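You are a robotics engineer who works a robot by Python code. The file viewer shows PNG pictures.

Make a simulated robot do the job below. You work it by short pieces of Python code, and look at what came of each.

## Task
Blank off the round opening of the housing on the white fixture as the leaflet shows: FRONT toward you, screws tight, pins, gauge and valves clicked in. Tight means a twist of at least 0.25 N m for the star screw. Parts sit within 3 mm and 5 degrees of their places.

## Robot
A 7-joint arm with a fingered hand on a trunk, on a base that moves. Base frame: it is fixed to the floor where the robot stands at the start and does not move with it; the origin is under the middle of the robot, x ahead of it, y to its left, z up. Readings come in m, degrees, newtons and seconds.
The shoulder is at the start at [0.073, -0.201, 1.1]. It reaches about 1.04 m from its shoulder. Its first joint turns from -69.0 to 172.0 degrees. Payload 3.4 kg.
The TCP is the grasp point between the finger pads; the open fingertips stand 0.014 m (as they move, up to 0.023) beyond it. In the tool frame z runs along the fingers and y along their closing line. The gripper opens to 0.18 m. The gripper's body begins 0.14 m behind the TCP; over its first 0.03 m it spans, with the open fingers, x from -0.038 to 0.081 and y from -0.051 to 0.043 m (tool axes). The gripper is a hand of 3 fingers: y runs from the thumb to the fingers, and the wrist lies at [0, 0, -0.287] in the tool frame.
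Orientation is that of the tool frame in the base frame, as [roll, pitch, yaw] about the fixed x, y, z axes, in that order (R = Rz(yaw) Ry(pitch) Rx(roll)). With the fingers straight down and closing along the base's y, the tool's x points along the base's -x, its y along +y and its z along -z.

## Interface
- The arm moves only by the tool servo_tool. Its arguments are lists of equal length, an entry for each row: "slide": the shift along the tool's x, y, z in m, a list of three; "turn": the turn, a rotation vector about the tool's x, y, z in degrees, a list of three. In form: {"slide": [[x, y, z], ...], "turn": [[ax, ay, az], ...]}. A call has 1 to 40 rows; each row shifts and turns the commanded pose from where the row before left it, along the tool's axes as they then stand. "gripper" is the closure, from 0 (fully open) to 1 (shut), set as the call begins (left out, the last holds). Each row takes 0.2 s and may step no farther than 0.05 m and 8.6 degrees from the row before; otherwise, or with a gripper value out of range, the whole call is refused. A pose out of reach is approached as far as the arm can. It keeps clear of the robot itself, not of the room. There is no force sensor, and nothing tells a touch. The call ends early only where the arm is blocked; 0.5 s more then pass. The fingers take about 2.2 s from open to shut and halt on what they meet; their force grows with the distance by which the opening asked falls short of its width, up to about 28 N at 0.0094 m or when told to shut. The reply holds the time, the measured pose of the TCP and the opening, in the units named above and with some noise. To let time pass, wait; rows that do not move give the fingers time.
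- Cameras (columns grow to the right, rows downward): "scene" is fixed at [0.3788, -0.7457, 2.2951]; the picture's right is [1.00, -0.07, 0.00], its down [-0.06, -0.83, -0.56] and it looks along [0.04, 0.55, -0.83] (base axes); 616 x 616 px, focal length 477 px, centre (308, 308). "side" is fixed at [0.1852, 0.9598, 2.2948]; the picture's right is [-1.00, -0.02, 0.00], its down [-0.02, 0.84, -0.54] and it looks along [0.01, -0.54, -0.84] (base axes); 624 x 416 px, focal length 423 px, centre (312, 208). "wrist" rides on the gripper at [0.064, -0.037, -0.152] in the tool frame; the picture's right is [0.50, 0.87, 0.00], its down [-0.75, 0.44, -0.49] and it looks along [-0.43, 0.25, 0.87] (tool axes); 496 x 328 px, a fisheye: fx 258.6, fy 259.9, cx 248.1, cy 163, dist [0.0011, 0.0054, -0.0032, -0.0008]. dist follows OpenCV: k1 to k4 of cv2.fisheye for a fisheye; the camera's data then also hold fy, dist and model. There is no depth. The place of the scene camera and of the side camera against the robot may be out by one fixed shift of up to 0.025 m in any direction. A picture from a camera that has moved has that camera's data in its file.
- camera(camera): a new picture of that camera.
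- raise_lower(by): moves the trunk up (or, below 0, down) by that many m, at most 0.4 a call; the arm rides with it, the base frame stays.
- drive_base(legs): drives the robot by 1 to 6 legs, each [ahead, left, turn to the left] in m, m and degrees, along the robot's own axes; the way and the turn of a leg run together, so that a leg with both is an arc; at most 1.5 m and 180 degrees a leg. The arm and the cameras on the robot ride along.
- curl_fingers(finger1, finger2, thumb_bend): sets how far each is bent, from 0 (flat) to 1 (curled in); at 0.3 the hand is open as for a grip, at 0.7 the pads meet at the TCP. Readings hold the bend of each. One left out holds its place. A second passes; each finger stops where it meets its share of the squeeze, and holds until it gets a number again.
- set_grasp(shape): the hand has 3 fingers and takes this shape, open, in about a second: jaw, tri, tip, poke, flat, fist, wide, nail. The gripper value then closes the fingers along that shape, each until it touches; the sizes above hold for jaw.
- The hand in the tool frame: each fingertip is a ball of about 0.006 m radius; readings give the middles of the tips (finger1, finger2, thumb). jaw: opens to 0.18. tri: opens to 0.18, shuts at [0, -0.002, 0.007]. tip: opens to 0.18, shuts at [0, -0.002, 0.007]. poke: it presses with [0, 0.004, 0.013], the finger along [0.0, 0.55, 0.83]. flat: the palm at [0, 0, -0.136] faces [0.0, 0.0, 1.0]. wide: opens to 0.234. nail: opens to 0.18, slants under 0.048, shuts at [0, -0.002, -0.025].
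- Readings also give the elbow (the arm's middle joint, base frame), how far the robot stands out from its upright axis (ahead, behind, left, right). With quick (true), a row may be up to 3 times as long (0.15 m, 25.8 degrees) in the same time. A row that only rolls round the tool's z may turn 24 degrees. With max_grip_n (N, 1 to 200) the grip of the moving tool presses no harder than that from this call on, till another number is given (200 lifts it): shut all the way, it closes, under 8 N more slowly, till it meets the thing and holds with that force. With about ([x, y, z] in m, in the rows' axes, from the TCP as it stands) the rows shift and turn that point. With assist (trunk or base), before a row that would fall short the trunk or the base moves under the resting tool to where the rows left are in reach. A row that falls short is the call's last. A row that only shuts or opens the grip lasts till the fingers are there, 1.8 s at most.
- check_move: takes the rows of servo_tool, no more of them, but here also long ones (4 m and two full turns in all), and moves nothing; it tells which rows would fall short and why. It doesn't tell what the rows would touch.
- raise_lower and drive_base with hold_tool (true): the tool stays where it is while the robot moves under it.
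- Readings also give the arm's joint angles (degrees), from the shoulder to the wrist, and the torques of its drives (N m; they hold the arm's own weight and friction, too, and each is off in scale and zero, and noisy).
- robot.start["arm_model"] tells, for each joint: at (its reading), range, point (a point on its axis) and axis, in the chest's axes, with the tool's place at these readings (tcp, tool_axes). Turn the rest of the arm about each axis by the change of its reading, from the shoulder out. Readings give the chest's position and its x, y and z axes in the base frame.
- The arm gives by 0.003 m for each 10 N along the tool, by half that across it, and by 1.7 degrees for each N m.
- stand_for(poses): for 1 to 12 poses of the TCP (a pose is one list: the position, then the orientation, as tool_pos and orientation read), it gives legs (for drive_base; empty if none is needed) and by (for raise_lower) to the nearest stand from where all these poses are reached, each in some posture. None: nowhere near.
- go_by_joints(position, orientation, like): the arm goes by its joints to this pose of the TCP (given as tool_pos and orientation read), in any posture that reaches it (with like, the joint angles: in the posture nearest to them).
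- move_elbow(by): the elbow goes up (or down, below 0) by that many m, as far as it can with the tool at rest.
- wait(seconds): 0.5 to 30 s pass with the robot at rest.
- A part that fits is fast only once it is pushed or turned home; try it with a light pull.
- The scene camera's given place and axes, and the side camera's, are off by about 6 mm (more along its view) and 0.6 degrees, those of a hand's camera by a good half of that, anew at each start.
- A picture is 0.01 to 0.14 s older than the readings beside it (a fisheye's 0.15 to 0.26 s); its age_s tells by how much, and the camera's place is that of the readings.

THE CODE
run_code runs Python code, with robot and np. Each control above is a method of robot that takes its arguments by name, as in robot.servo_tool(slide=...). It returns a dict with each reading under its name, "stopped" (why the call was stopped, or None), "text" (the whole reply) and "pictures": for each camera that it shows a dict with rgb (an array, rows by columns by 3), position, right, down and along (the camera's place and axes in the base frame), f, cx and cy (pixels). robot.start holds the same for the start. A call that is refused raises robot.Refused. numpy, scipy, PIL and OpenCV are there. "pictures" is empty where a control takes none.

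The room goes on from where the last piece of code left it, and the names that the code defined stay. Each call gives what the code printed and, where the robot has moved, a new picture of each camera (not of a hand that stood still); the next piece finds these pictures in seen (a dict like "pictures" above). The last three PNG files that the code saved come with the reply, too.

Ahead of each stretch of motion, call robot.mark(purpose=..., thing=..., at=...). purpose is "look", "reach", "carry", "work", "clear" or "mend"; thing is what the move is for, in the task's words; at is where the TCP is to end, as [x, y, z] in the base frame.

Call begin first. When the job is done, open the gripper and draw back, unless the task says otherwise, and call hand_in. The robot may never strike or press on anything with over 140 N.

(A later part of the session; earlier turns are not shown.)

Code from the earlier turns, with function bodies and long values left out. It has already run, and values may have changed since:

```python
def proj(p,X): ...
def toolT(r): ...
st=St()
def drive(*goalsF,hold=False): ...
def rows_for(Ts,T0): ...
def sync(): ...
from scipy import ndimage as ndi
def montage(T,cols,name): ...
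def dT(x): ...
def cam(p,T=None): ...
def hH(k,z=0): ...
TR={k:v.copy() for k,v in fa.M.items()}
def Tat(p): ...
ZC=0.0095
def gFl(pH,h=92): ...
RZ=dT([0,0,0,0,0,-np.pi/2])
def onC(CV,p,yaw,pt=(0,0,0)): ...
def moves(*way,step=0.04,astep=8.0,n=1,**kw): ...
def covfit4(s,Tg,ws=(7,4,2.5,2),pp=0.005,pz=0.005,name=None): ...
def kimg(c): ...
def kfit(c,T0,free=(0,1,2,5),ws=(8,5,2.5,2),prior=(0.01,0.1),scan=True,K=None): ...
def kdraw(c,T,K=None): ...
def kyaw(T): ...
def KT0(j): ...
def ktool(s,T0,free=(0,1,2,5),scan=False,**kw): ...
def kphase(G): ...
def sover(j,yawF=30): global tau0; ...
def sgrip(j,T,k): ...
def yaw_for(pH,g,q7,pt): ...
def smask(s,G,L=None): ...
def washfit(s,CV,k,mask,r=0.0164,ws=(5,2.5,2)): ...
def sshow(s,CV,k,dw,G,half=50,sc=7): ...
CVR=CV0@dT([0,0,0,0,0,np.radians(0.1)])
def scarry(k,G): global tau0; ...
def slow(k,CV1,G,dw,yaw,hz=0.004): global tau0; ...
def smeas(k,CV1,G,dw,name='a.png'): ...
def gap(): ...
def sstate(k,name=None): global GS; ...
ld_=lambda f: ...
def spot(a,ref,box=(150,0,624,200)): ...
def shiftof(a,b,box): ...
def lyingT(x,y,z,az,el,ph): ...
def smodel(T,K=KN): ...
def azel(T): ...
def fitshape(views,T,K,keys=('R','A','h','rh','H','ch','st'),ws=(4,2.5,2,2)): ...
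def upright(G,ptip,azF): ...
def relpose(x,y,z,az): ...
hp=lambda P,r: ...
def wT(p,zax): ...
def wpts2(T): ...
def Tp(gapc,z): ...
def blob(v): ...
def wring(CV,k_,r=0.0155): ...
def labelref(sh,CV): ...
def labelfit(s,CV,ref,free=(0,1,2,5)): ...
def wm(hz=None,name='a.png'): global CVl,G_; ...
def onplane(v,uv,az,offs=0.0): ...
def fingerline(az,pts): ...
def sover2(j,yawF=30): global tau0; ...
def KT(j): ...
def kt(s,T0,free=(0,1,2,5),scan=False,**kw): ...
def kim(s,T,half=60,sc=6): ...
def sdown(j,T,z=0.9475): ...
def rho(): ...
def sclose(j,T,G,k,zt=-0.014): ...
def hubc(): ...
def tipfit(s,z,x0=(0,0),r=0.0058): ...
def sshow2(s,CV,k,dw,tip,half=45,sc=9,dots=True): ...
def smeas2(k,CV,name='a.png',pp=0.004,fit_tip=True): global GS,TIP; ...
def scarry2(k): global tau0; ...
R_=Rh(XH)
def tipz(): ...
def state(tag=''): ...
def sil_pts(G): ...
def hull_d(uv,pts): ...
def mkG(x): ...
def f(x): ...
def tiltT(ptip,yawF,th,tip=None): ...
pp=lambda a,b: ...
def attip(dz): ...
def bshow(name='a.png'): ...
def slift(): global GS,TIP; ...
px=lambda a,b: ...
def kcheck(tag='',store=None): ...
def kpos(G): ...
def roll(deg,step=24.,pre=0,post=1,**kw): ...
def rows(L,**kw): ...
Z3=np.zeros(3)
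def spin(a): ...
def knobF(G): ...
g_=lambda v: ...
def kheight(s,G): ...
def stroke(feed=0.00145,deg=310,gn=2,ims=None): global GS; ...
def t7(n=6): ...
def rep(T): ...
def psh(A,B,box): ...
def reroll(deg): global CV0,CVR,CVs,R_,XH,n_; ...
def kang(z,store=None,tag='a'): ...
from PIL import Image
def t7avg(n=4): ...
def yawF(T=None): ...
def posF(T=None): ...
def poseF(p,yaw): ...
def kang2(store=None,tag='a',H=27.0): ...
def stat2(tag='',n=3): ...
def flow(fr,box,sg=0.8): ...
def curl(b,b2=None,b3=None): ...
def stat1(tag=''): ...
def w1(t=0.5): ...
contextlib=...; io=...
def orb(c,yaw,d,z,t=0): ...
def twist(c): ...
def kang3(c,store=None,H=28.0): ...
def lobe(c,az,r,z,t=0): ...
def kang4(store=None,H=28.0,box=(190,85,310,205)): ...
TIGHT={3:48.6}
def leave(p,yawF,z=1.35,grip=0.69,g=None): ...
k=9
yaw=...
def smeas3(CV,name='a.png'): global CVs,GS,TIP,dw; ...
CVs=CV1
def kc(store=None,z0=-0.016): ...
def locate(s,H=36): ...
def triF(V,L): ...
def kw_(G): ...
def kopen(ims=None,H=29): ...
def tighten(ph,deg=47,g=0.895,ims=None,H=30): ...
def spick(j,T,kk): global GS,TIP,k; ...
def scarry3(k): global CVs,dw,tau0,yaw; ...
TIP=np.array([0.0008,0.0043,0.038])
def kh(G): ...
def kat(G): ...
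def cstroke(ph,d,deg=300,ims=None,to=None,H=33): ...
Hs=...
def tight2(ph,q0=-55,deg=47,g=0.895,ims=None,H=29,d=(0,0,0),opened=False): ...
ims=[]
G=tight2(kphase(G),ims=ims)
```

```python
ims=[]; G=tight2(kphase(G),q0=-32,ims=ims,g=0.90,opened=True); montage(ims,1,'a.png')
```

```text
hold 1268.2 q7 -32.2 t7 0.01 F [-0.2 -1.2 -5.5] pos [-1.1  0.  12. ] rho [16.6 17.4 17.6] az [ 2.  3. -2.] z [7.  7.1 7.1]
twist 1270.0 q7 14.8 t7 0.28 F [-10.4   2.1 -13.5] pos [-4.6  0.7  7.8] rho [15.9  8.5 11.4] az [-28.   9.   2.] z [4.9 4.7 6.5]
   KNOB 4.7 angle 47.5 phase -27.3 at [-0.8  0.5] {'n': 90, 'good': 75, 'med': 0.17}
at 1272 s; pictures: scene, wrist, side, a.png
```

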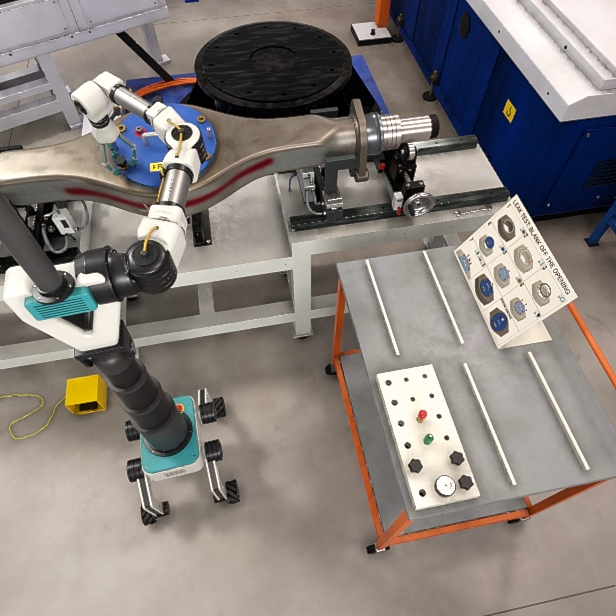

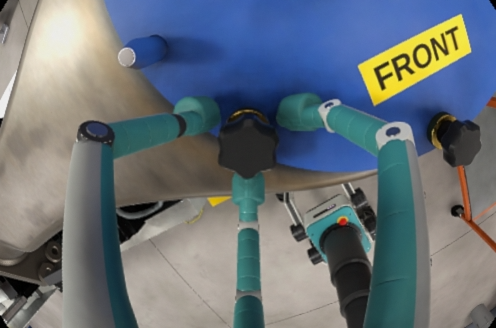

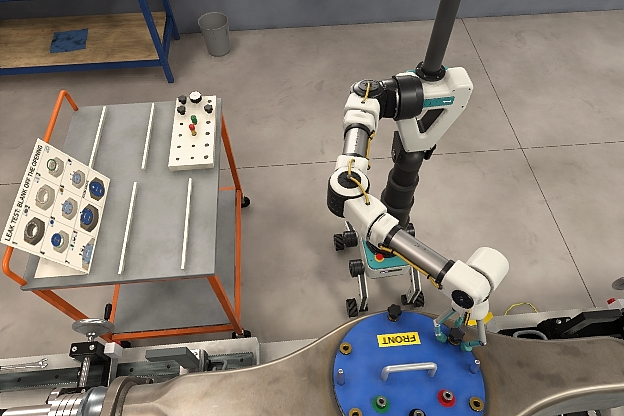

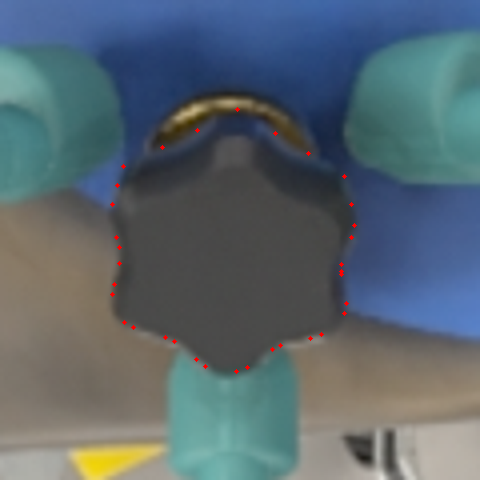

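```python
ims=[]; a0=kw_(G)
for i in range(2):
    G=tight2(kphase(G),q0=st.r['joint angles'][6]-20,ims=ims,g=0.895,opened=True); a=kw_(G); d=(a-a0+13)%60-13; a0=a; print('   step',round(d,1))
    if d<8: break
montage(ims,2,'a.png')
```

```text
hold 1274.3 q7 -12.3 t7 0.01 F [-0.5 -0.7 -5.2] pos [-0.8  0.5 11.1] rho [17.7 16.7 18.7] az [-3. -2.  0.] z [6.5 6.6 7. ]
twist 1276.0 q7 33.7 t7 0.22 F [ -6.3  -1.4 -15.9] pos [-4.8  2.1  8.5] rho [14.1 10.7 12.9] az [-14. -14.   2.] z [4.7 4.5 6.1]
   KNOB 28.7 angle 11.3 phase -22.9 at [-1.7  0.5] {'n': 97, 'good': 79, 'med': 0.31}
   step 23.7
hold 1280.6 q7 11.8 t7 0.02 F [-1.2 -0.2 -5.8] pos [-0.8  1.2 11.1] rho [18.2 18.1 18.6] az [ 2.  1. -1.] z [7.7 7.8 7.3]
twist 1282.2 q7 58.0 t7 0.17 F [-13.6   3.2 -11.3] pos [-8.4  1.7 12.7] rho [21.9 13.1 16.4] az [ 2. -1.  2.] z [7.7 6.6 7.1]
   KNOB 41.2 angle 23.9 phase 25.5 at [-1.9  0.5] {'n': 97, 'good': 79, 'med': 0.25}
   step 12.7
at 1284 s; pictures: scene, wrist, side, a.png
```

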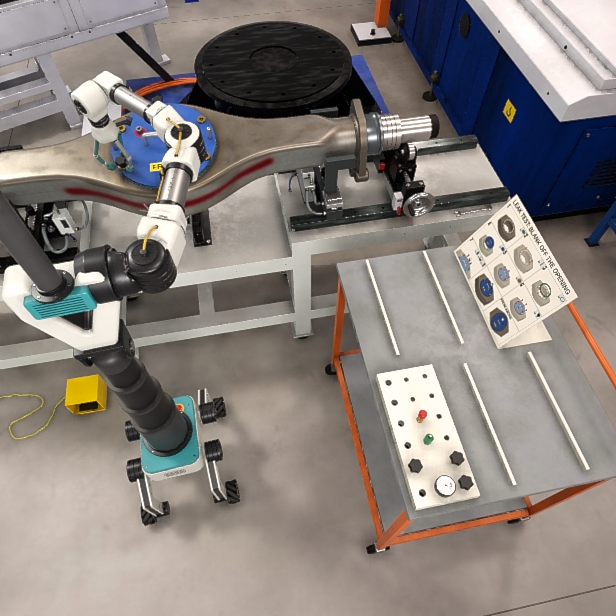

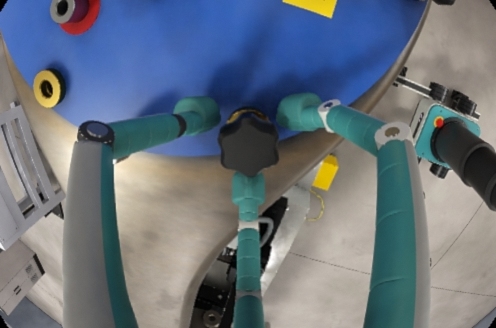

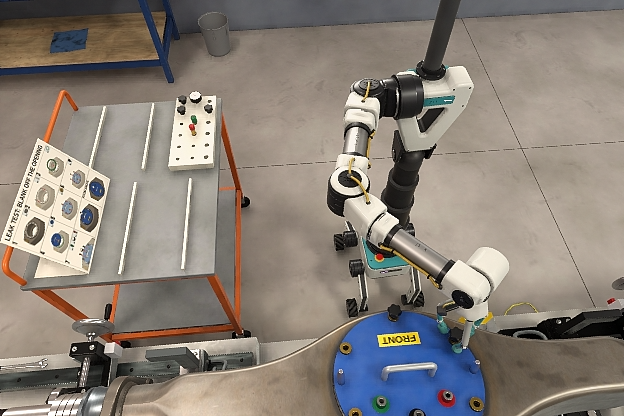

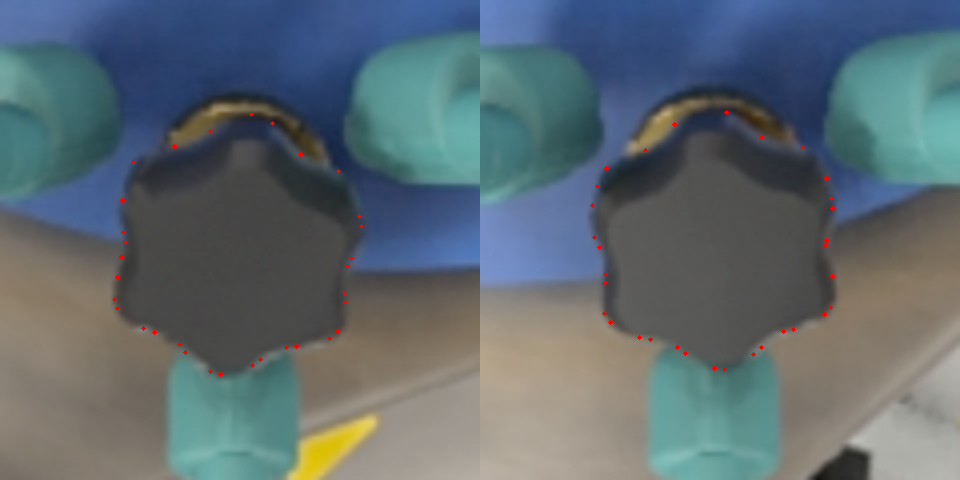

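```python
def trows(L,**kw):
    "L: (offset along the tool's x in mm, roll so far in degrees) for each row, from the present centred pose"
    T0=trows.T0; Ts=[T0@dT([0,0,0,0,0,np.radians(a)])@Tat([x/1000,0,0]) for x,a in L]; sl,tu=rows_for(Ts,st.T)
    r=robot.servo_tool(slide=sl,turn=tu,**kw); st.r=r; st.log.append({k_:v for k_,v in r.items() if k_!='pictures'})
    if r['stopped']: print('STOPPED',r['text']); st.T=toolT(r); sync()
    else: st.T=Ts[-1]
def tight3(ph,q0=None,n=2,g=0.895,ims=None,H=29,dl=5,d=(0,0,0),opened=True):
    q7=st.r['joint angles'][6]; q0=q7-25 if q0 is None else q0; back=ph+60*np.round((q0-q7-ph)/60); b0=np.clip(back,-4,4)
    rows(([] if opened else [(Z3,0)])+[(np.array(d)/1000,b0)]+(spin(back-b0) if abs(back)>4 else []),gripper=0.76)
    rows([(Z3,0)]*2,gripper=0.875,max_grip_n=2); trows.T0=st.T.copy()
    trows([(0,0),(dl*0.3,0)]+[(dl*min(1,0.7+0.3*i),23.5*(i+1)) for i in range(n)],gripper=g,max_grip_n=200,quick=True); stat1('twist')
    trows([(dl*0.5,23.5*n),(0,23.5*n),(0,23.5*n),(0,23.5*n)],gripper=0.75); return kopen(ims,H)
ims=[]; a0=kw_(G); tot=85
for i in range(2):
    G=tight3(kphase(G),ims=ims,d=(-0.7,0,0) if i==0 else (0,0,0)); a=kw_(G); d=(a-a0+13)%60-13; a0=a; tot+=d; print('   step',round(d,1),'total',round(tot))
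    if d<8: break
montage(ims,2,'a.png')
```

```text
twist 1288.4 q7 70.9 t7 -0.1 F [-2.9  0.2 -8.9] pos [ 2.7 -1.8 10.9] rho [14.1 17.4 14.8] az [-0.  3.  2.] z [7.6 6.4 7.7]
   KNOB 6.7 angle 49.3 phase -21.8 at [-0.3  0. ] {'n': 95, 'good': 71, 'med': 0.28}
   step 25.4 total 110
twist 1293.7 q7 97.0 t7 0.07 F [  1.2  -3.8 -10.9] pos [ 3.5 -4.4  9.2] rho [ 7.5 16.1 12.2] az [ -7. -15.   0.] z [4.1 6.6 6. ]
   KNOB 19.0 angle 1.8 phase 25.4 at [-0.9  0.2] {'n': 102, 'good': 93, 'med': 0.17}
   step 12.5 total 123
at 1295 s; pictures: scene, wrist, side, a.png
```

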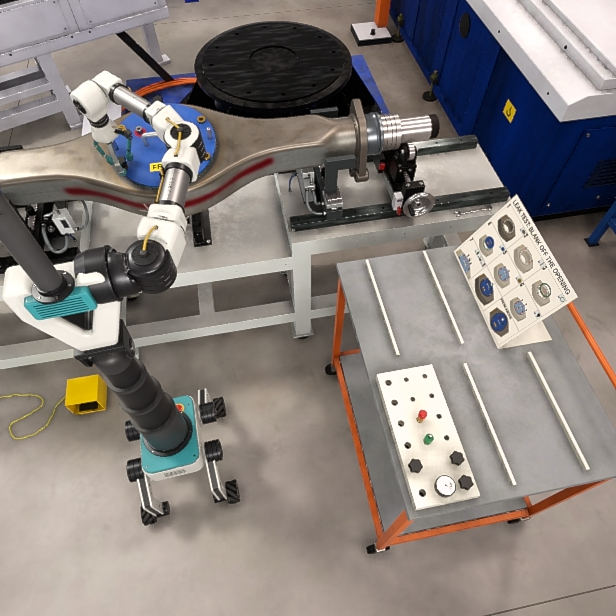

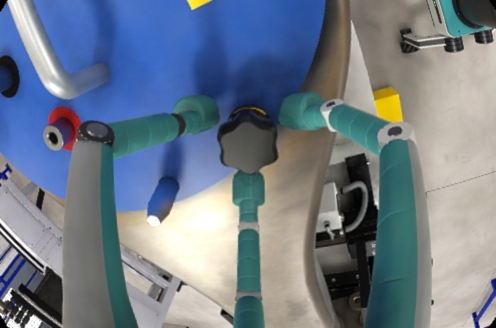

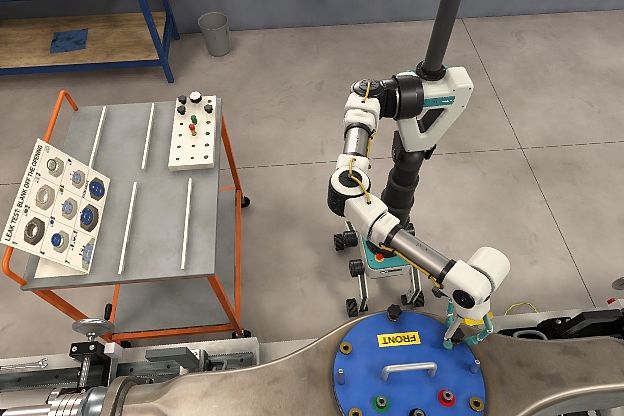

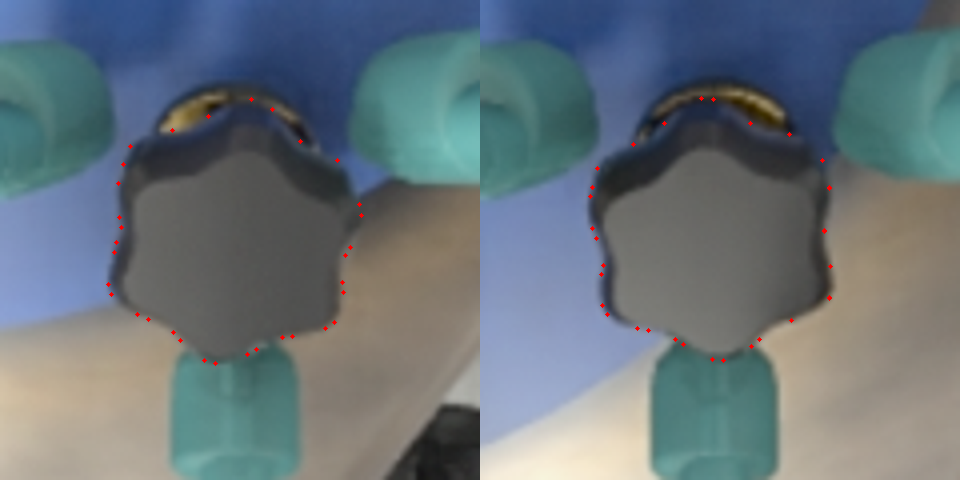

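```python
ims=[]; a0=kw_(G); ph=kphase(G); back=ph-180
rows([([0,0,0.0035],-4)]+spin(back+4),gripper=0.76); print(posF())
rows([(Z3,0)]*3+spin(45)+[(Z3,0)],gripper=0.875,max_grip_n=2); stat1('light'); G=kopen(ims,H=28.5); a=kw_(G); print('   step',round((a-a0+8)%60-8,1))
montage(ims,1,'a.png')
```

```text
[-1.428   0.5242 17.5843]
light 1299.8 q7 -12.8 t7 0.03 F [ 0.   0.1 -7.5] pos [-1.   1.8 12.4] rho [17.9 18.3 18.1] az [-0.  1. -0.] z [8.  7.3 8.1]
   KNOB 17.6 angle 0.6 phase 13.4 at [-0.6  1.2] {'n': 64, 'good': 57, 'med': 0.26}
   step -1.2
at 1300 s; pictures: scene, wrist, side, a.png
```

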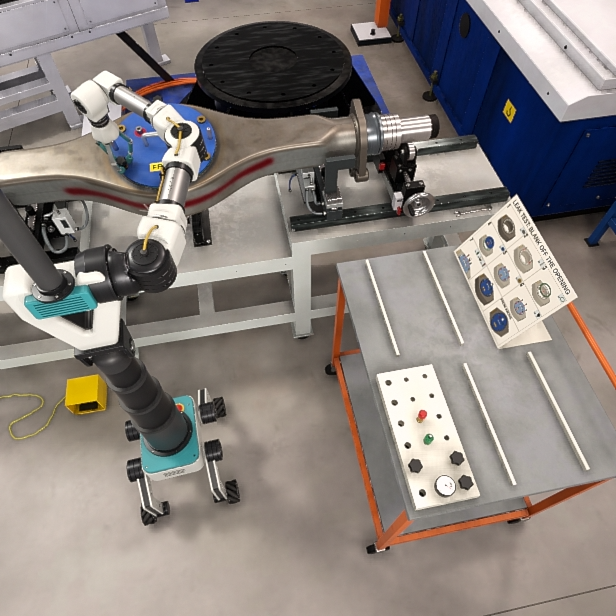

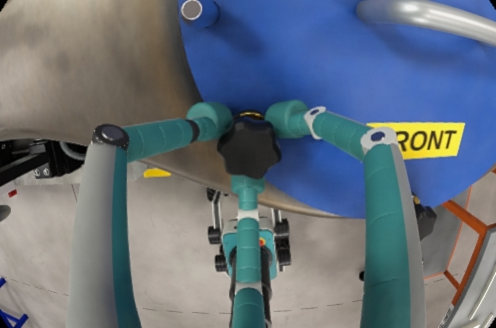

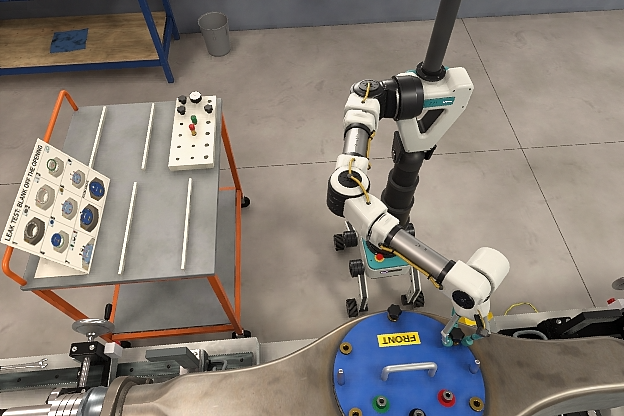

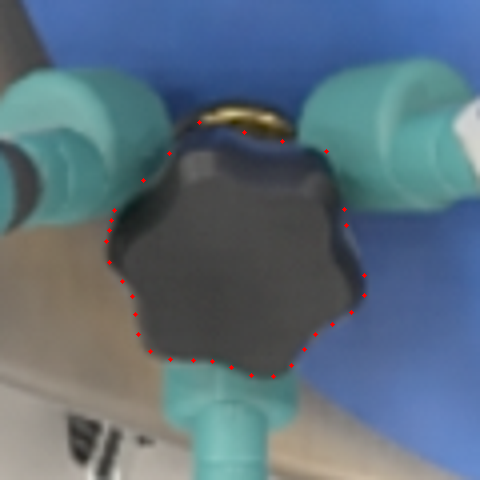

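```python
def krect(s,H,n=64,R=0.0145,kk=None):
    G0=np.diag([1.,-1,-1,1]); G0[:3,3]=[0,0.001,(posF(s['Tm'])[2]-H)/1000]; s=dict(s); s['T']=s['Tm']
    with contextlib.redirect_stdout(io.StringIO()): T,G=kt(s,s['T']@G0,free=(0,1,5),scan=True)
    u=np.linspace(-R,R,n); X,Y=np.meshgrid(u,-u); P=T[:3,3]+np.c_[X.ravel(),Y.ravel(),0*X.ravel()+0.001]@R_.T
    uv=proj(cam(s),P); I=ndi.map_coordinates(s['rgb'].astype(np.float32).mean(2),[uv[:,1],uv[:,0]],order=1).reshape(n,n)
    m=np.hypot(X,Y)<R; J=(I-ndi.gaussian_filter(I*m,4)/np.maximum(ndi.gaussian_filter(m*1.,4),1e-3))*m; return J,I[m].mean()
Vs=[s for s in st.views if s.get('name')=='ko' and s['rd']['time_s']>1260]
Js=[krect(s,28.5) for s in Vs]; print([(s['rd']['time_s'],round(j[0].std(),2),round(j[1])) for s,j in zip(Vs,Js)])
montage([np.array(Image.fromarray(np.clip(128+j[0]*60,0,255).astype(np.uint8)).resize((256,256),Image.BICUBIC)) for j in Js],4,'a.png')
```

```text
[(1265.1, np.float64(0.86), 40), (1271.7, np.float64(0.72), 43), (1277.7, np.float64(0.54), 42), (1283.9, np.float64(1.17), 53), (1289.6, np.float64(1.51), 57), (1294.9, np.float64(2.03), 70), (1299.8, np.float64(0.91), 40)]
at 1300 s; pictures: a.png
```

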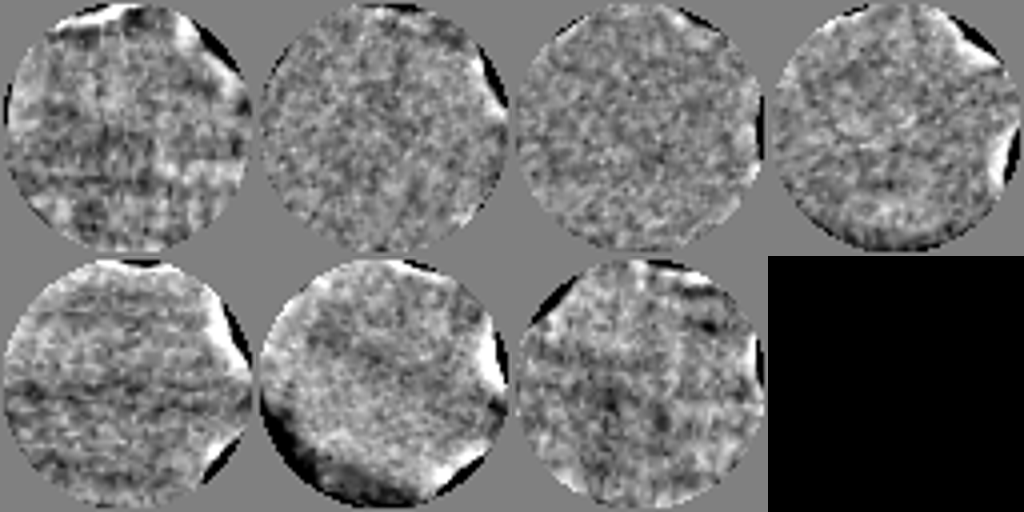

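```python
ims=[]; a0=kw_(G); tot=121
def tw_(ph,g=0.895,deg=47,ims=None,H=28.5,held=False,d=(0,0,0),q0=None):
    q7=st.r['joint angles'][6]
    if held: rows([(np.array(d)/1000,0),(Z3,ph)] if abs(ph)<23 else spin(ph))
    else:
        q0=q7-25 if q0 is None else q0; back=ph+60*np.round((q0-q7-ph)/60); b0=np.clip(back,-4,4)
        rows([(np.array(d)/1000,b0)]+(spin(back-b0) if abs(back)>4 else [])); rows([(Z3,0)]*2,gripper=0.875,max_grip_n=2)
    rows([(Z3,0)]*2+spin(deg),gripper=g,max_grip_n=200); stat1('twist')
    rows([(Z3,0)]*4,gripper=0.76); return kopen(ims,H)
for i in range(3):
    G=tw_(kphase(G),ims=ims,held=(i==0),d=(0,0,-1.5) if i==0 else (0,0,0),q0=-20); a=kw_(G); d=(a-a0+13)%60-13; a0=a; tot+=d; print('   step',round(d,1),'total',round(tot))
    if d<8: break
montage(ims,3,'a.png')
```

```text
twist 1306.2 q7 47.0 t7 0.1 F [-13.6   2.1 -11.7] pos [-8.5  0.1 14.8] rho [23.  12.1 16.1] az [ 0. -0.  1.] z [8.7 6.5 7.8]
   KNOB 27.7 angle 10.5 phase 23.3 at [-2.1  0.5] {'n': 104, 'good': 79, 'med': 0.3}
   step 9.8 total 131
twist 1312.9 q7 -2.5 t7 0.26 F [ -8.2  -4.3 -17.2] pos [-5.1 -0.2 10.5] rho [16.8 10.8 12.8] az [-11.   7.  -3.] z [6.2 4.5 7.2]
   KNOB 46.6 angle 29.4 phase -28.2 at [-0.7  0.1] {'n': 100, 'good': 75, 'med': 0.29}
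   step 18.9 total 150
twist 1319.8 q7 16.7 t7 0.01 F [  0.   -0.8 -12. ] pos [ 0.5  1.9 12.2] rho [14.4 15.8 14.5] az [-3. -3.  0.] z [6.9 7.2 6.7]
   KNOB 42.9 angle 25.6 phase 9.3 at [-1.5 -0.5] {'n': 93, 'good': 60, 'med': 0.28}
   step -3.8 total 146
at 1321 s; pictures: scene, wrist, side, a.png
```

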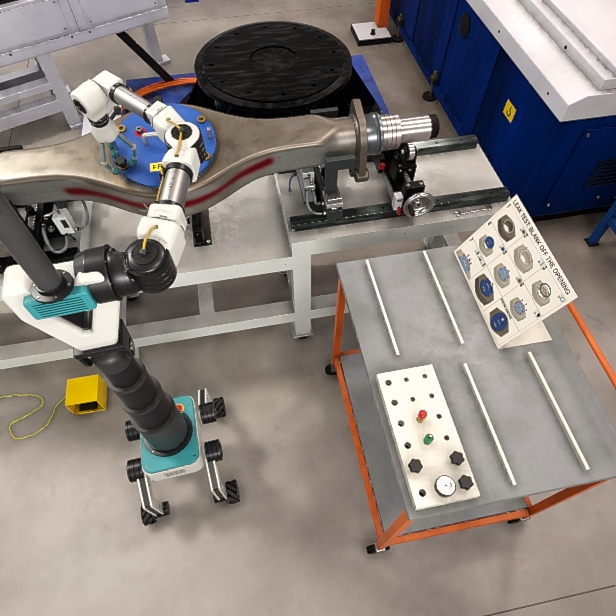

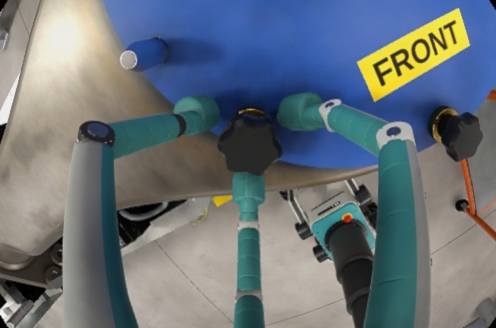

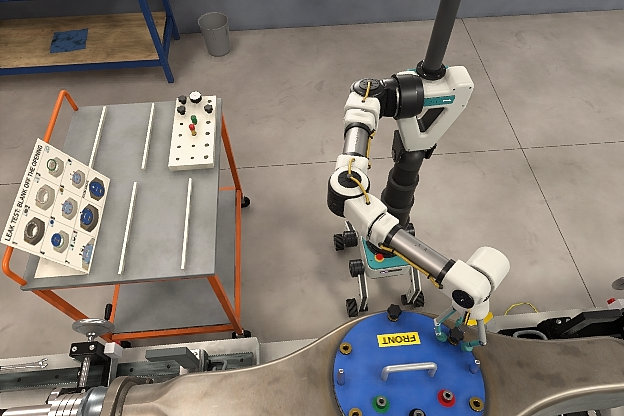

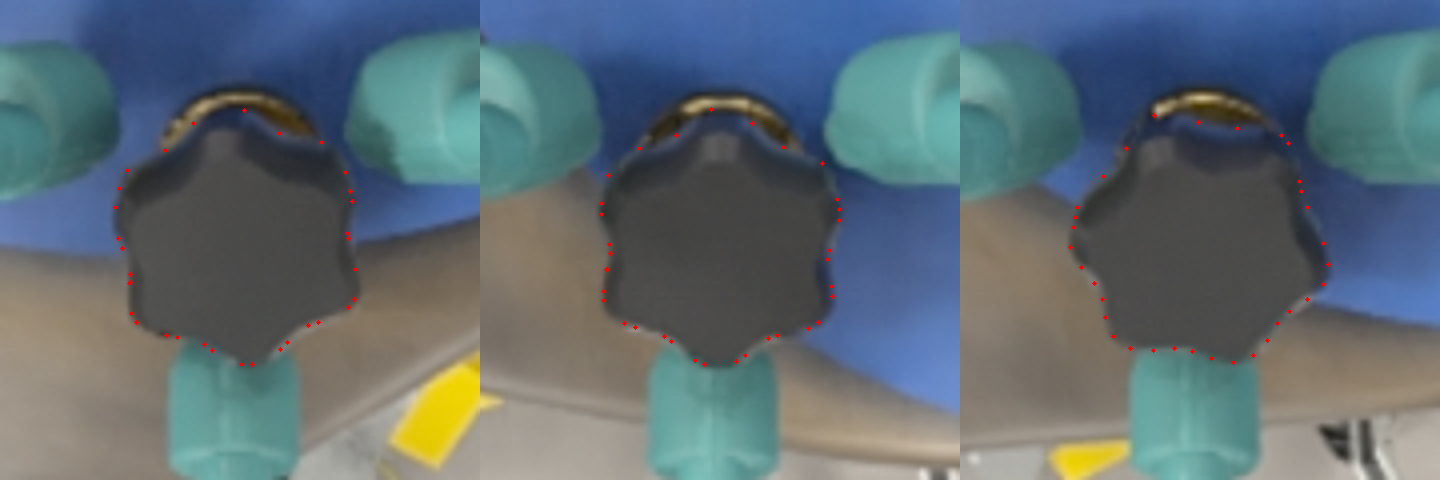

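```python
def kray(s,H=28.5):
    s=dict(s); s['T']=s['Tm']
    with contextlib.redirect_stdout(io.StringIO()):
        CV=CVs
        for it in range(2): CV=covfit4(s,CV,pp=0.01,pz=0.02)
        Tk=CV@RZ@Tat(hH(k,0.008+H/1000)); T,G=kt(s,Tk,free=(0,1,5),scan=True)
    M=np.linalg.inv(CV@RZ); o=((M@np.r_[cam(s)['position'],1])[:3]-hH(k,0.008))*1000; p=((M@T[:,3])[:3]-hH(k,0.008))*1000
    u=-o[:2]/np.linalg.norm(o[:2]); return o,p,p[:2]@u,p[:2]@[u[1],-u[0]]
for s in [s for s in st.views if s.get('name')=='ko' and s['rd']['time_s']>1240]:
    o,p,al,ac=kray(s); print(s['rd']['time_s'],'q7',s['rd']['joint angles'][6],'w',s['rd']['grip_width'],'cam',o.round(0),'knob',p.round(2),'along',round(al,2),'across',round(ac,2))
```

```text
1240.6 q7 166.9 w 0.0284 cam [ -4. -67. 168.] knob [-0.16  2.81 28.5 ] along 2.79 across -0.34
1249.3 q7 121.1 w 0.0255 cam [ 47. -48. 167.] knob [-0.36  1.94 28.5 ] along 1.65 across 1.09
1251.7 q7 166.4 w 0.0207 cam [ -4. -68. 165.] knob [-0.26  1.8  28.5 ] along 1.78 across -0.37
1265.1 q7 -13.9 w 0.0432 cam [  3.  70. 166.] knob [-0.88  1.83 28.5 ] along -1.79 across 0.96
1271.7 q7 14.8 w 0.0443 cam [ 36.  60. 165.] knob [-0.07  1.95 28.5 ] along -1.63 across 1.07
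1277.7 q7 34.2 w 0.0433 cam [ 55.  45. 166.] knob [-0.31  2.22 28.5 ] along -1.18 across 1.91
1283.9 q7 58.4 w 0.0434 cam [ 67.  19. 166.] knob [-0.    1.84 28.5 ] along -0.51 across 1.76
1289.6 q7 71.1 w 0.045 cam [ 68.   4. 167.] knob [-0.1   1.92 28.5 ] along -0.0 across 1.92
1294.9 q7 96.4 w 0.0452 cam [ 62. -25. 169.] knob [-0.37  2.41 28.5 ] along 1.25 across 2.09
1299.8 q7 -12.8 w 0.0201 cam [  5.  72. 165.] knob [ 0.13  2.25 28.5 ] along -2.25 across 0.02
1308.0 q7 47.2 w 0.043 cam [ 61.  32. 167.] knob [ 0.06  2.33 28.5 ] along -1.14 across 2.03
1314.6 q7 -2.4 w 0.0443 cam [ 17.  69. 168.] knob [-0.01  1.87 28.5 ] along -1.81 across 0.47
1321.5 q7 16.3 w 0.0432 cam [ 37.  60. 167.] knob [-0.39  1.82 28.5 ] along -1.35 across 1.29
at 1321 s; pictures: none, as the robot has not moved
```

```python
TIGHT[7]=42.9
if leave(TR['s5'],90,grip=0.71): T,G=sover2(5,90)
```

```text
q7 17.0 -144.0 err 0.0 end [-0.062  0.558  1.35 ]
base F [ 0.073  -1.1474] 8.63 None
knob vs map [-0.9 -2.6 -2.2] in tool [-1.8 -1.9 24.2] phase -0.2 {'n': 130, 'good': 114, 'med': 0.14} [84.0, 35.4, -98.0, 67.0, -90.5, 77.6, -139.4]
at 1333 s; pictures: scene, wrist, side, a.png
```

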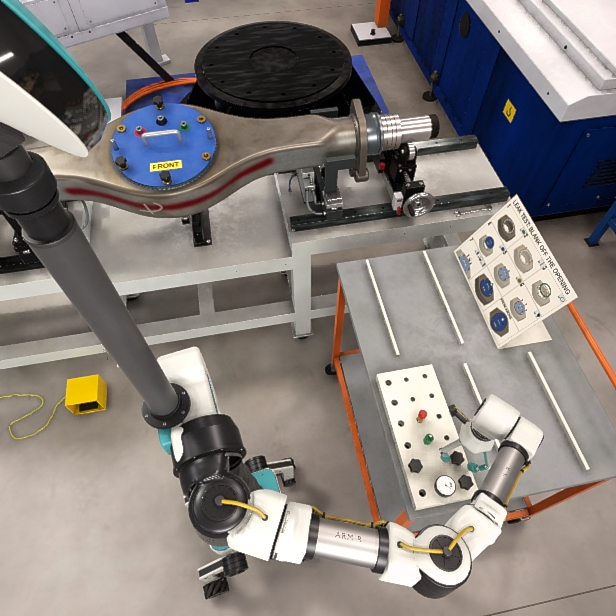

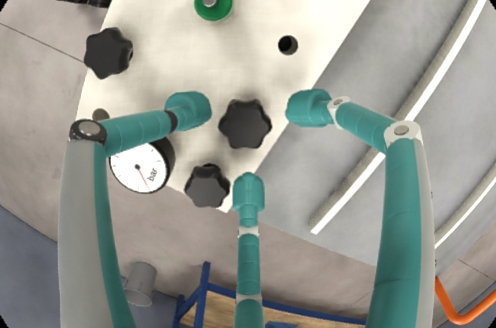

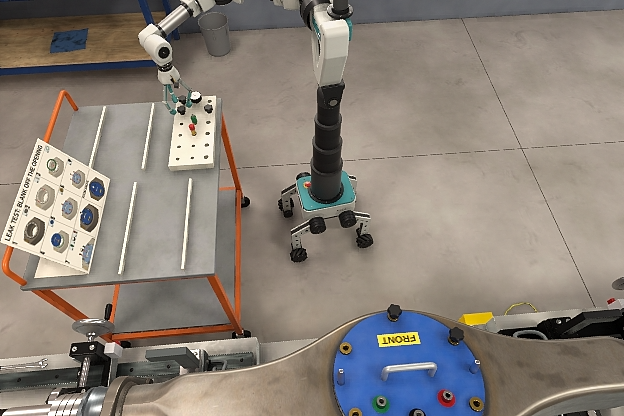

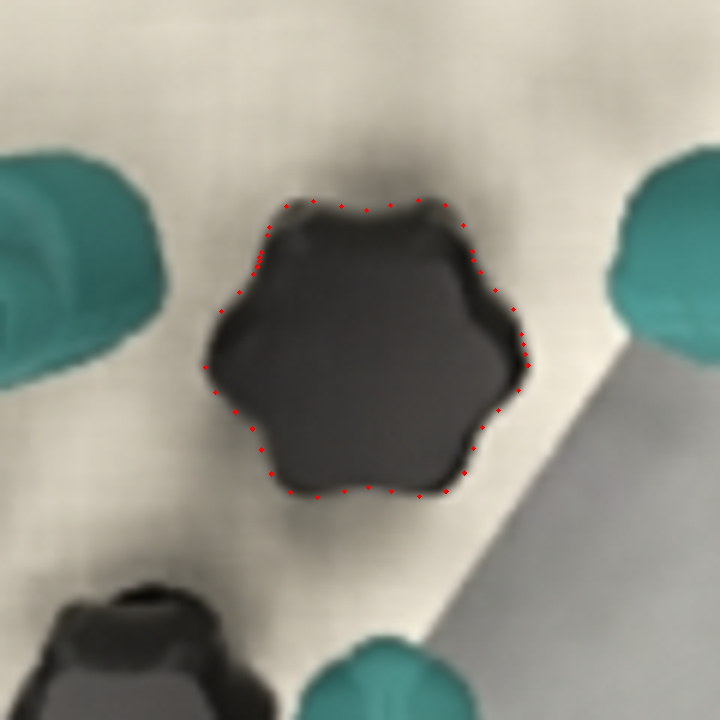

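```python
import inspect
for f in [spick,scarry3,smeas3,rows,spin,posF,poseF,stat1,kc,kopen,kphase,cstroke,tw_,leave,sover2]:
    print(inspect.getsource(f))
print(TIGHT)
```

```text
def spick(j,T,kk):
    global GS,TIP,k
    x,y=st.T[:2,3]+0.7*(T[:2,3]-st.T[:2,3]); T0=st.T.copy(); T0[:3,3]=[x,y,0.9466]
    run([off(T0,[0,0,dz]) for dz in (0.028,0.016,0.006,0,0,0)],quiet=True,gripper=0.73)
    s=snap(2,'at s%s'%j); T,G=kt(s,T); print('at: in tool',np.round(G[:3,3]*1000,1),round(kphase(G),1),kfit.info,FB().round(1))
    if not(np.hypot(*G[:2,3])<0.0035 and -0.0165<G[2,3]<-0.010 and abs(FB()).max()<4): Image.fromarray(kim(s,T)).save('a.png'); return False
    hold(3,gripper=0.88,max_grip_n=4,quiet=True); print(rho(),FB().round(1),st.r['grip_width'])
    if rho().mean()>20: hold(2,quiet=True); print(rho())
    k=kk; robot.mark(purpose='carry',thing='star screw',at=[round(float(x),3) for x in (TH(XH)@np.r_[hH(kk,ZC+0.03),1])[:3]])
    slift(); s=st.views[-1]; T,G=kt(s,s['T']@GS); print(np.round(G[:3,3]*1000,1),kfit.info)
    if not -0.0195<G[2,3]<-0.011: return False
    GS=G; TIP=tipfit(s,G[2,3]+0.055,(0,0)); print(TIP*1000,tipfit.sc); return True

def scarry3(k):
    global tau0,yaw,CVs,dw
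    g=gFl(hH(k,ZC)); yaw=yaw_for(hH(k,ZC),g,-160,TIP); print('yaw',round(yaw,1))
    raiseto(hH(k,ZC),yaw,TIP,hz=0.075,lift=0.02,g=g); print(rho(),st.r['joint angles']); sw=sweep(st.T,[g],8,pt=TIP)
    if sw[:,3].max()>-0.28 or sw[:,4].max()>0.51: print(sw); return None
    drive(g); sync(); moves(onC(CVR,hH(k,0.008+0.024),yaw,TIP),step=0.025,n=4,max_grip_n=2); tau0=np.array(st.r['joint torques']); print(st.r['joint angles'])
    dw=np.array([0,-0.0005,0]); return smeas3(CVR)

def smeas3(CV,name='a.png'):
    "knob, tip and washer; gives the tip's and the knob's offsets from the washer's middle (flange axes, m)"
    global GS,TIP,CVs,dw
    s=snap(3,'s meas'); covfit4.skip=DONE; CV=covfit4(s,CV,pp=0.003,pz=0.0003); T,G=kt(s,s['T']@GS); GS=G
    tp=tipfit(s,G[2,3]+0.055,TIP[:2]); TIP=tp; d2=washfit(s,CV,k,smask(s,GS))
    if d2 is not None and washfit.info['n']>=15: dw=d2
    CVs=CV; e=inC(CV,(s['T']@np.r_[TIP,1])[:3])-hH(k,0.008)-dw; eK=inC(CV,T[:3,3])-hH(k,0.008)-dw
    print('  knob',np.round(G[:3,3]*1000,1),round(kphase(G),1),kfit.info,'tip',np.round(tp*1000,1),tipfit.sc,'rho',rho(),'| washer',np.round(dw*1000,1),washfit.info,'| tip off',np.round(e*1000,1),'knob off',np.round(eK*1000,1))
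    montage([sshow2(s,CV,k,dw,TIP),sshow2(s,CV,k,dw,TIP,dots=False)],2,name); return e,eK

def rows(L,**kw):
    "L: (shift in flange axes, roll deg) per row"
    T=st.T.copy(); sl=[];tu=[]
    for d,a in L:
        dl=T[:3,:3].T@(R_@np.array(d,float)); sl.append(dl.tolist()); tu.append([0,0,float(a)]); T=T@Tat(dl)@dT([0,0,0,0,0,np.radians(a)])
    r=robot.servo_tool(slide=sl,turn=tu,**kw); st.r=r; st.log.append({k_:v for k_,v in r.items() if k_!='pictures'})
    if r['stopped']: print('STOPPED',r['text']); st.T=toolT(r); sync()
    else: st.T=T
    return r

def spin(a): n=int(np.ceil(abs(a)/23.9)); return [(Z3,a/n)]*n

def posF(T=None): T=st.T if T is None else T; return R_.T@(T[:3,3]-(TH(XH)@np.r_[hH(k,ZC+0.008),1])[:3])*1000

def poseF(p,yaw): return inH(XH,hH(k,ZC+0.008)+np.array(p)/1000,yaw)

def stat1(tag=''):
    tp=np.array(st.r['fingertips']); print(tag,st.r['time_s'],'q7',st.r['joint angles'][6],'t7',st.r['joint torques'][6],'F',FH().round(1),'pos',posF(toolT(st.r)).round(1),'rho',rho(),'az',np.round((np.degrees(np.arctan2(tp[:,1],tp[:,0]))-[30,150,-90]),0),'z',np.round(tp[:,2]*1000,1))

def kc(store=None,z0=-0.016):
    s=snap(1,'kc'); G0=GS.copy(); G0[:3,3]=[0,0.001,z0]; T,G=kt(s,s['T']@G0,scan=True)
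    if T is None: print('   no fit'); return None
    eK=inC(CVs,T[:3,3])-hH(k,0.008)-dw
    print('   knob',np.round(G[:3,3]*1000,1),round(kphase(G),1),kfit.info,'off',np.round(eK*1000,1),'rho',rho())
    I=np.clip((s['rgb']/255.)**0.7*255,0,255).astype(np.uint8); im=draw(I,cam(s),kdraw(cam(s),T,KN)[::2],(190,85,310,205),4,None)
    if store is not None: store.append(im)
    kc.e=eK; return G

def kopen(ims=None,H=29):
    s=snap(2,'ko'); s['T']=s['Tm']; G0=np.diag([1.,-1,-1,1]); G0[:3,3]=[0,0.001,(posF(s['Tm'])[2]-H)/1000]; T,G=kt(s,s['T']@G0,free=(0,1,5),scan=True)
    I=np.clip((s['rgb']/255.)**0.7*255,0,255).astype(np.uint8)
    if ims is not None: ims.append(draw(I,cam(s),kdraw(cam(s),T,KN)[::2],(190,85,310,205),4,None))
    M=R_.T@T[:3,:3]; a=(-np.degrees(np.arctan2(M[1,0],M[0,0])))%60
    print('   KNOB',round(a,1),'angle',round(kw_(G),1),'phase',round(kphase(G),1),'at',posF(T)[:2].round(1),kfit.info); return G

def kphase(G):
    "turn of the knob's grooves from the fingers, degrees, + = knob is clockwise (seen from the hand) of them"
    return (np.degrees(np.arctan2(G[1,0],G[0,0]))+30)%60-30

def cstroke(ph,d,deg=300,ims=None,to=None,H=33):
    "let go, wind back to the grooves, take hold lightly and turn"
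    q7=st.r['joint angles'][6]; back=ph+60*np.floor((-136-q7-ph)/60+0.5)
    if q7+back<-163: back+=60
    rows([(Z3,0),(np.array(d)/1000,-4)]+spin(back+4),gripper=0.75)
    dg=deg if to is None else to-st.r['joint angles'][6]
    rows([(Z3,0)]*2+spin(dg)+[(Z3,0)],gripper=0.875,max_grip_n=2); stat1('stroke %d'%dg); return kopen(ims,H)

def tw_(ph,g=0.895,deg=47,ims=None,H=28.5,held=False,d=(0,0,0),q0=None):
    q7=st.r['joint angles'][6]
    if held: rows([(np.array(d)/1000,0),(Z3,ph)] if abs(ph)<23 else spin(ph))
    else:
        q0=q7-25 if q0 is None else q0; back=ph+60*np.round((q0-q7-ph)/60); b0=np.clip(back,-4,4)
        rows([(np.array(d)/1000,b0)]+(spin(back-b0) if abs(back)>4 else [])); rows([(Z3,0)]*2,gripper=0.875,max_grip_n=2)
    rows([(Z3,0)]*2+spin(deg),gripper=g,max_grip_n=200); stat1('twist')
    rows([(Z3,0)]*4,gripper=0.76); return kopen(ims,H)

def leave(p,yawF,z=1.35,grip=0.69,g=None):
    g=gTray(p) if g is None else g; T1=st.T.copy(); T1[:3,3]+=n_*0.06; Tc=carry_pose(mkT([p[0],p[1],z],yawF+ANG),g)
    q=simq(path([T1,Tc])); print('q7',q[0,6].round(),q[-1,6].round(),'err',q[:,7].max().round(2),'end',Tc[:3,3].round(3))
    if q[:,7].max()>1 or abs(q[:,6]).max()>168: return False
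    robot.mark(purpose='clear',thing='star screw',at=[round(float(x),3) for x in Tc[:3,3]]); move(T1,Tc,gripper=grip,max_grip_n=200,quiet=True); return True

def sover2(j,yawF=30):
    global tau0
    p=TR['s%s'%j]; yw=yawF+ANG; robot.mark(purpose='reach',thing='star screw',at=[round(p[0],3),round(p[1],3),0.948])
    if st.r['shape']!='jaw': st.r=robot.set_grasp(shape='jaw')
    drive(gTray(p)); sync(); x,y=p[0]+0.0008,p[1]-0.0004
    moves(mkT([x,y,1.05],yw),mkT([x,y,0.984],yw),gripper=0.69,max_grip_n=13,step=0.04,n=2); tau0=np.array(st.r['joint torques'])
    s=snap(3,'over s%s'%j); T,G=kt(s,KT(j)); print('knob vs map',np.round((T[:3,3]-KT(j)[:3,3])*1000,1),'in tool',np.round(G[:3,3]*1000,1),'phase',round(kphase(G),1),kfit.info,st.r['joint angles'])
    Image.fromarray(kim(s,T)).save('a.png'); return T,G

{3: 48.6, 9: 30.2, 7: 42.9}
at 1333 s; pictures: none, as the robot has not moved
```

```python
ok=spick(5,T,1)
print(ok)
if ok:
    e,eK=scarry3(1)
```

```text
at: in tool [  1.6  -0.1 -14.4] -0.1 {'n': 105, 'good': 81, 'med': 0.25} [ 0.2 -0.5  2.6]
[18.8 17.5 17.5] [0.8 0.8 1.1] 0.0252
lifted 0.0246 [17.4 17.5 17.5] [ 0.4  0.3 -1.6]
knob [  0.3   2.  -17.5] -0.5 {'n': 73, 'good': 47, 'med': 0.32} tip [-0.3  2.  37.5] 6.7 hub [-0.1 -0. ]
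[ -0.5   2.8 -15.2] {'n': 72, 'good': 53, 'med': 0.21}
[-0.9     2.5    39.7696] 6.7
True
yaw 198.0
[17.4 16.4 17.5] [109.3, 31.1, -91.2, 67.3, -86.2, 94.6, -159.9]
[[ 0.7988 -1.002   1.2651 -0.7602  0.4437 -0.2285]
 [ 0.7974 -0.8132  1.2651 -0.6697  0.4916 -0.2251]
 [ 0.7618 -0.6278  1.2651 -0.5874  0.5155 -0.2221]
 [ 0.6933 -0.4518  1.2651 -0.5158  0.5145 -0.2196]
 [ 0.5941 -0.2912  1.2651 -0.4575  0.4887 -0.2177]
 [ 0.4675 -0.1511  1.2651 -0.4142  0.439  -0.2164]
 [ 0.3176 -0.0363  1.2651 -0.3875  0.367  -0.2158]
 [ 0.1495  0.0495  1.2651 -0.3604  0.2937 -0.2346]]
Traceback (most recent call last):
  File "code418", line 4, in <module>
    e,eK=scarry3(1)
    ^^^^
TypeError: cannot unpack non-iterable NoneType object
at 1340 s; pictures: scene, wrist, side, a.png
```

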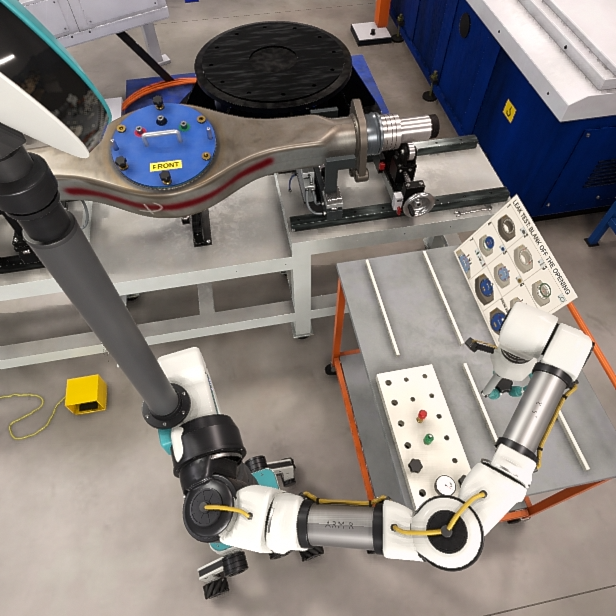

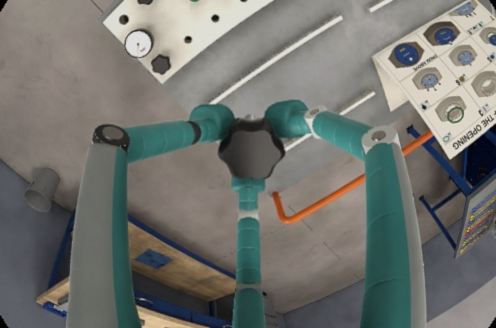

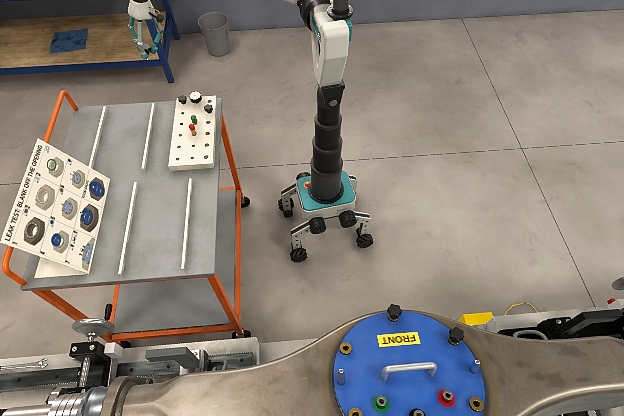

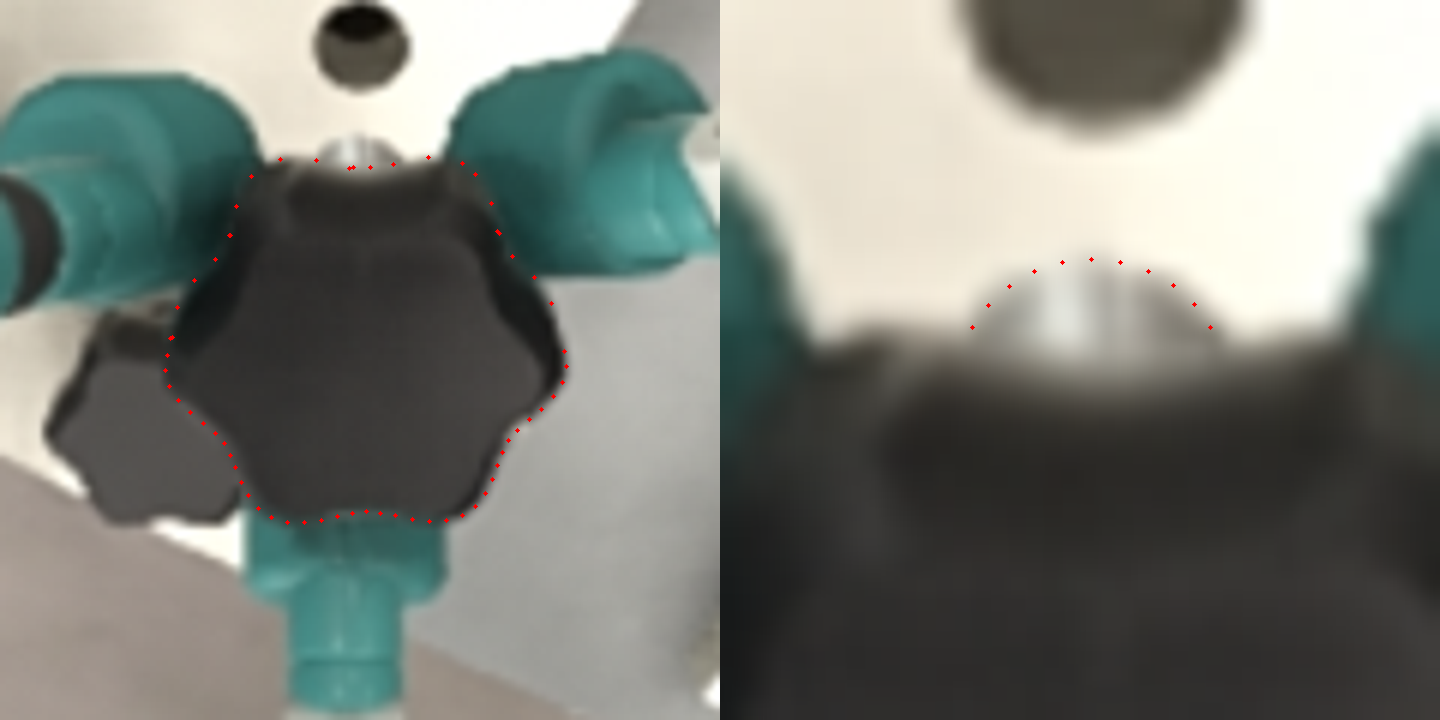

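```python
print(gFl(hH(1,ZC)), st.r['base'] if 'base' in st.r else st.r.keys())
```

```text
(np.float64(0.029464656597985917), np.float64(-0.6341461716484217), 92) dict_keys(['stopped', 'text', 'time_s', 'tool_pos', 'orientation', 'grip_width', 'shape', 'bend', 'fingertips', 'joint angles', 'joint torques', 'elbow', "joints allow a turn about the tool's z of", 'trunk travel left (down, up)', 'robot x, y, heading', 'stands out', 'chest position', 'chest axes', 'pictures'])
at 1340 s; pictures: none, as the robot has not moved
```

```python
g=gFl(hH(k,ZC)); drive(g); sync(); moves(onC(CVR,hH(k,0.008+0.024),yaw,TIP),step=0.025,n=4,max_grip_n=2); tau0=np.array(st.r['joint torques']); print(st.r['joint angles'])
dw=np.array([0,-0.0005,0]); e,eK=smeas3(CVR)
src=inspect.getsource(scarry3).replace('>0.51:','>0.52:'); exec(src)
```

```text
base F [ 0.0307 -0.6374] 89.93 None
[105.3, 28.5, -91.8, 65.6, -87.7, 90.5, -160.8]
  cover [2.3 0.1 1.9] turn 0.1 n [61] med 0.06
  knob [ -0.5   1.9 -16.9] 0.7 {'n': 75, 'good': 54, 'med': 0.13} tip [-0.3  3.4 38.1] 7.3 rho [17.4 17.  17.5] | washer [-0.7 -2.5  0. ] {'n': 35, 'r': 16.12, 'med': 0.06} | tip off [-0.2  0.8 23.8] knob off [ 0.7 -0.4 78.8]
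at 1347 s; pictures: scene, wrist, side, a.png
```

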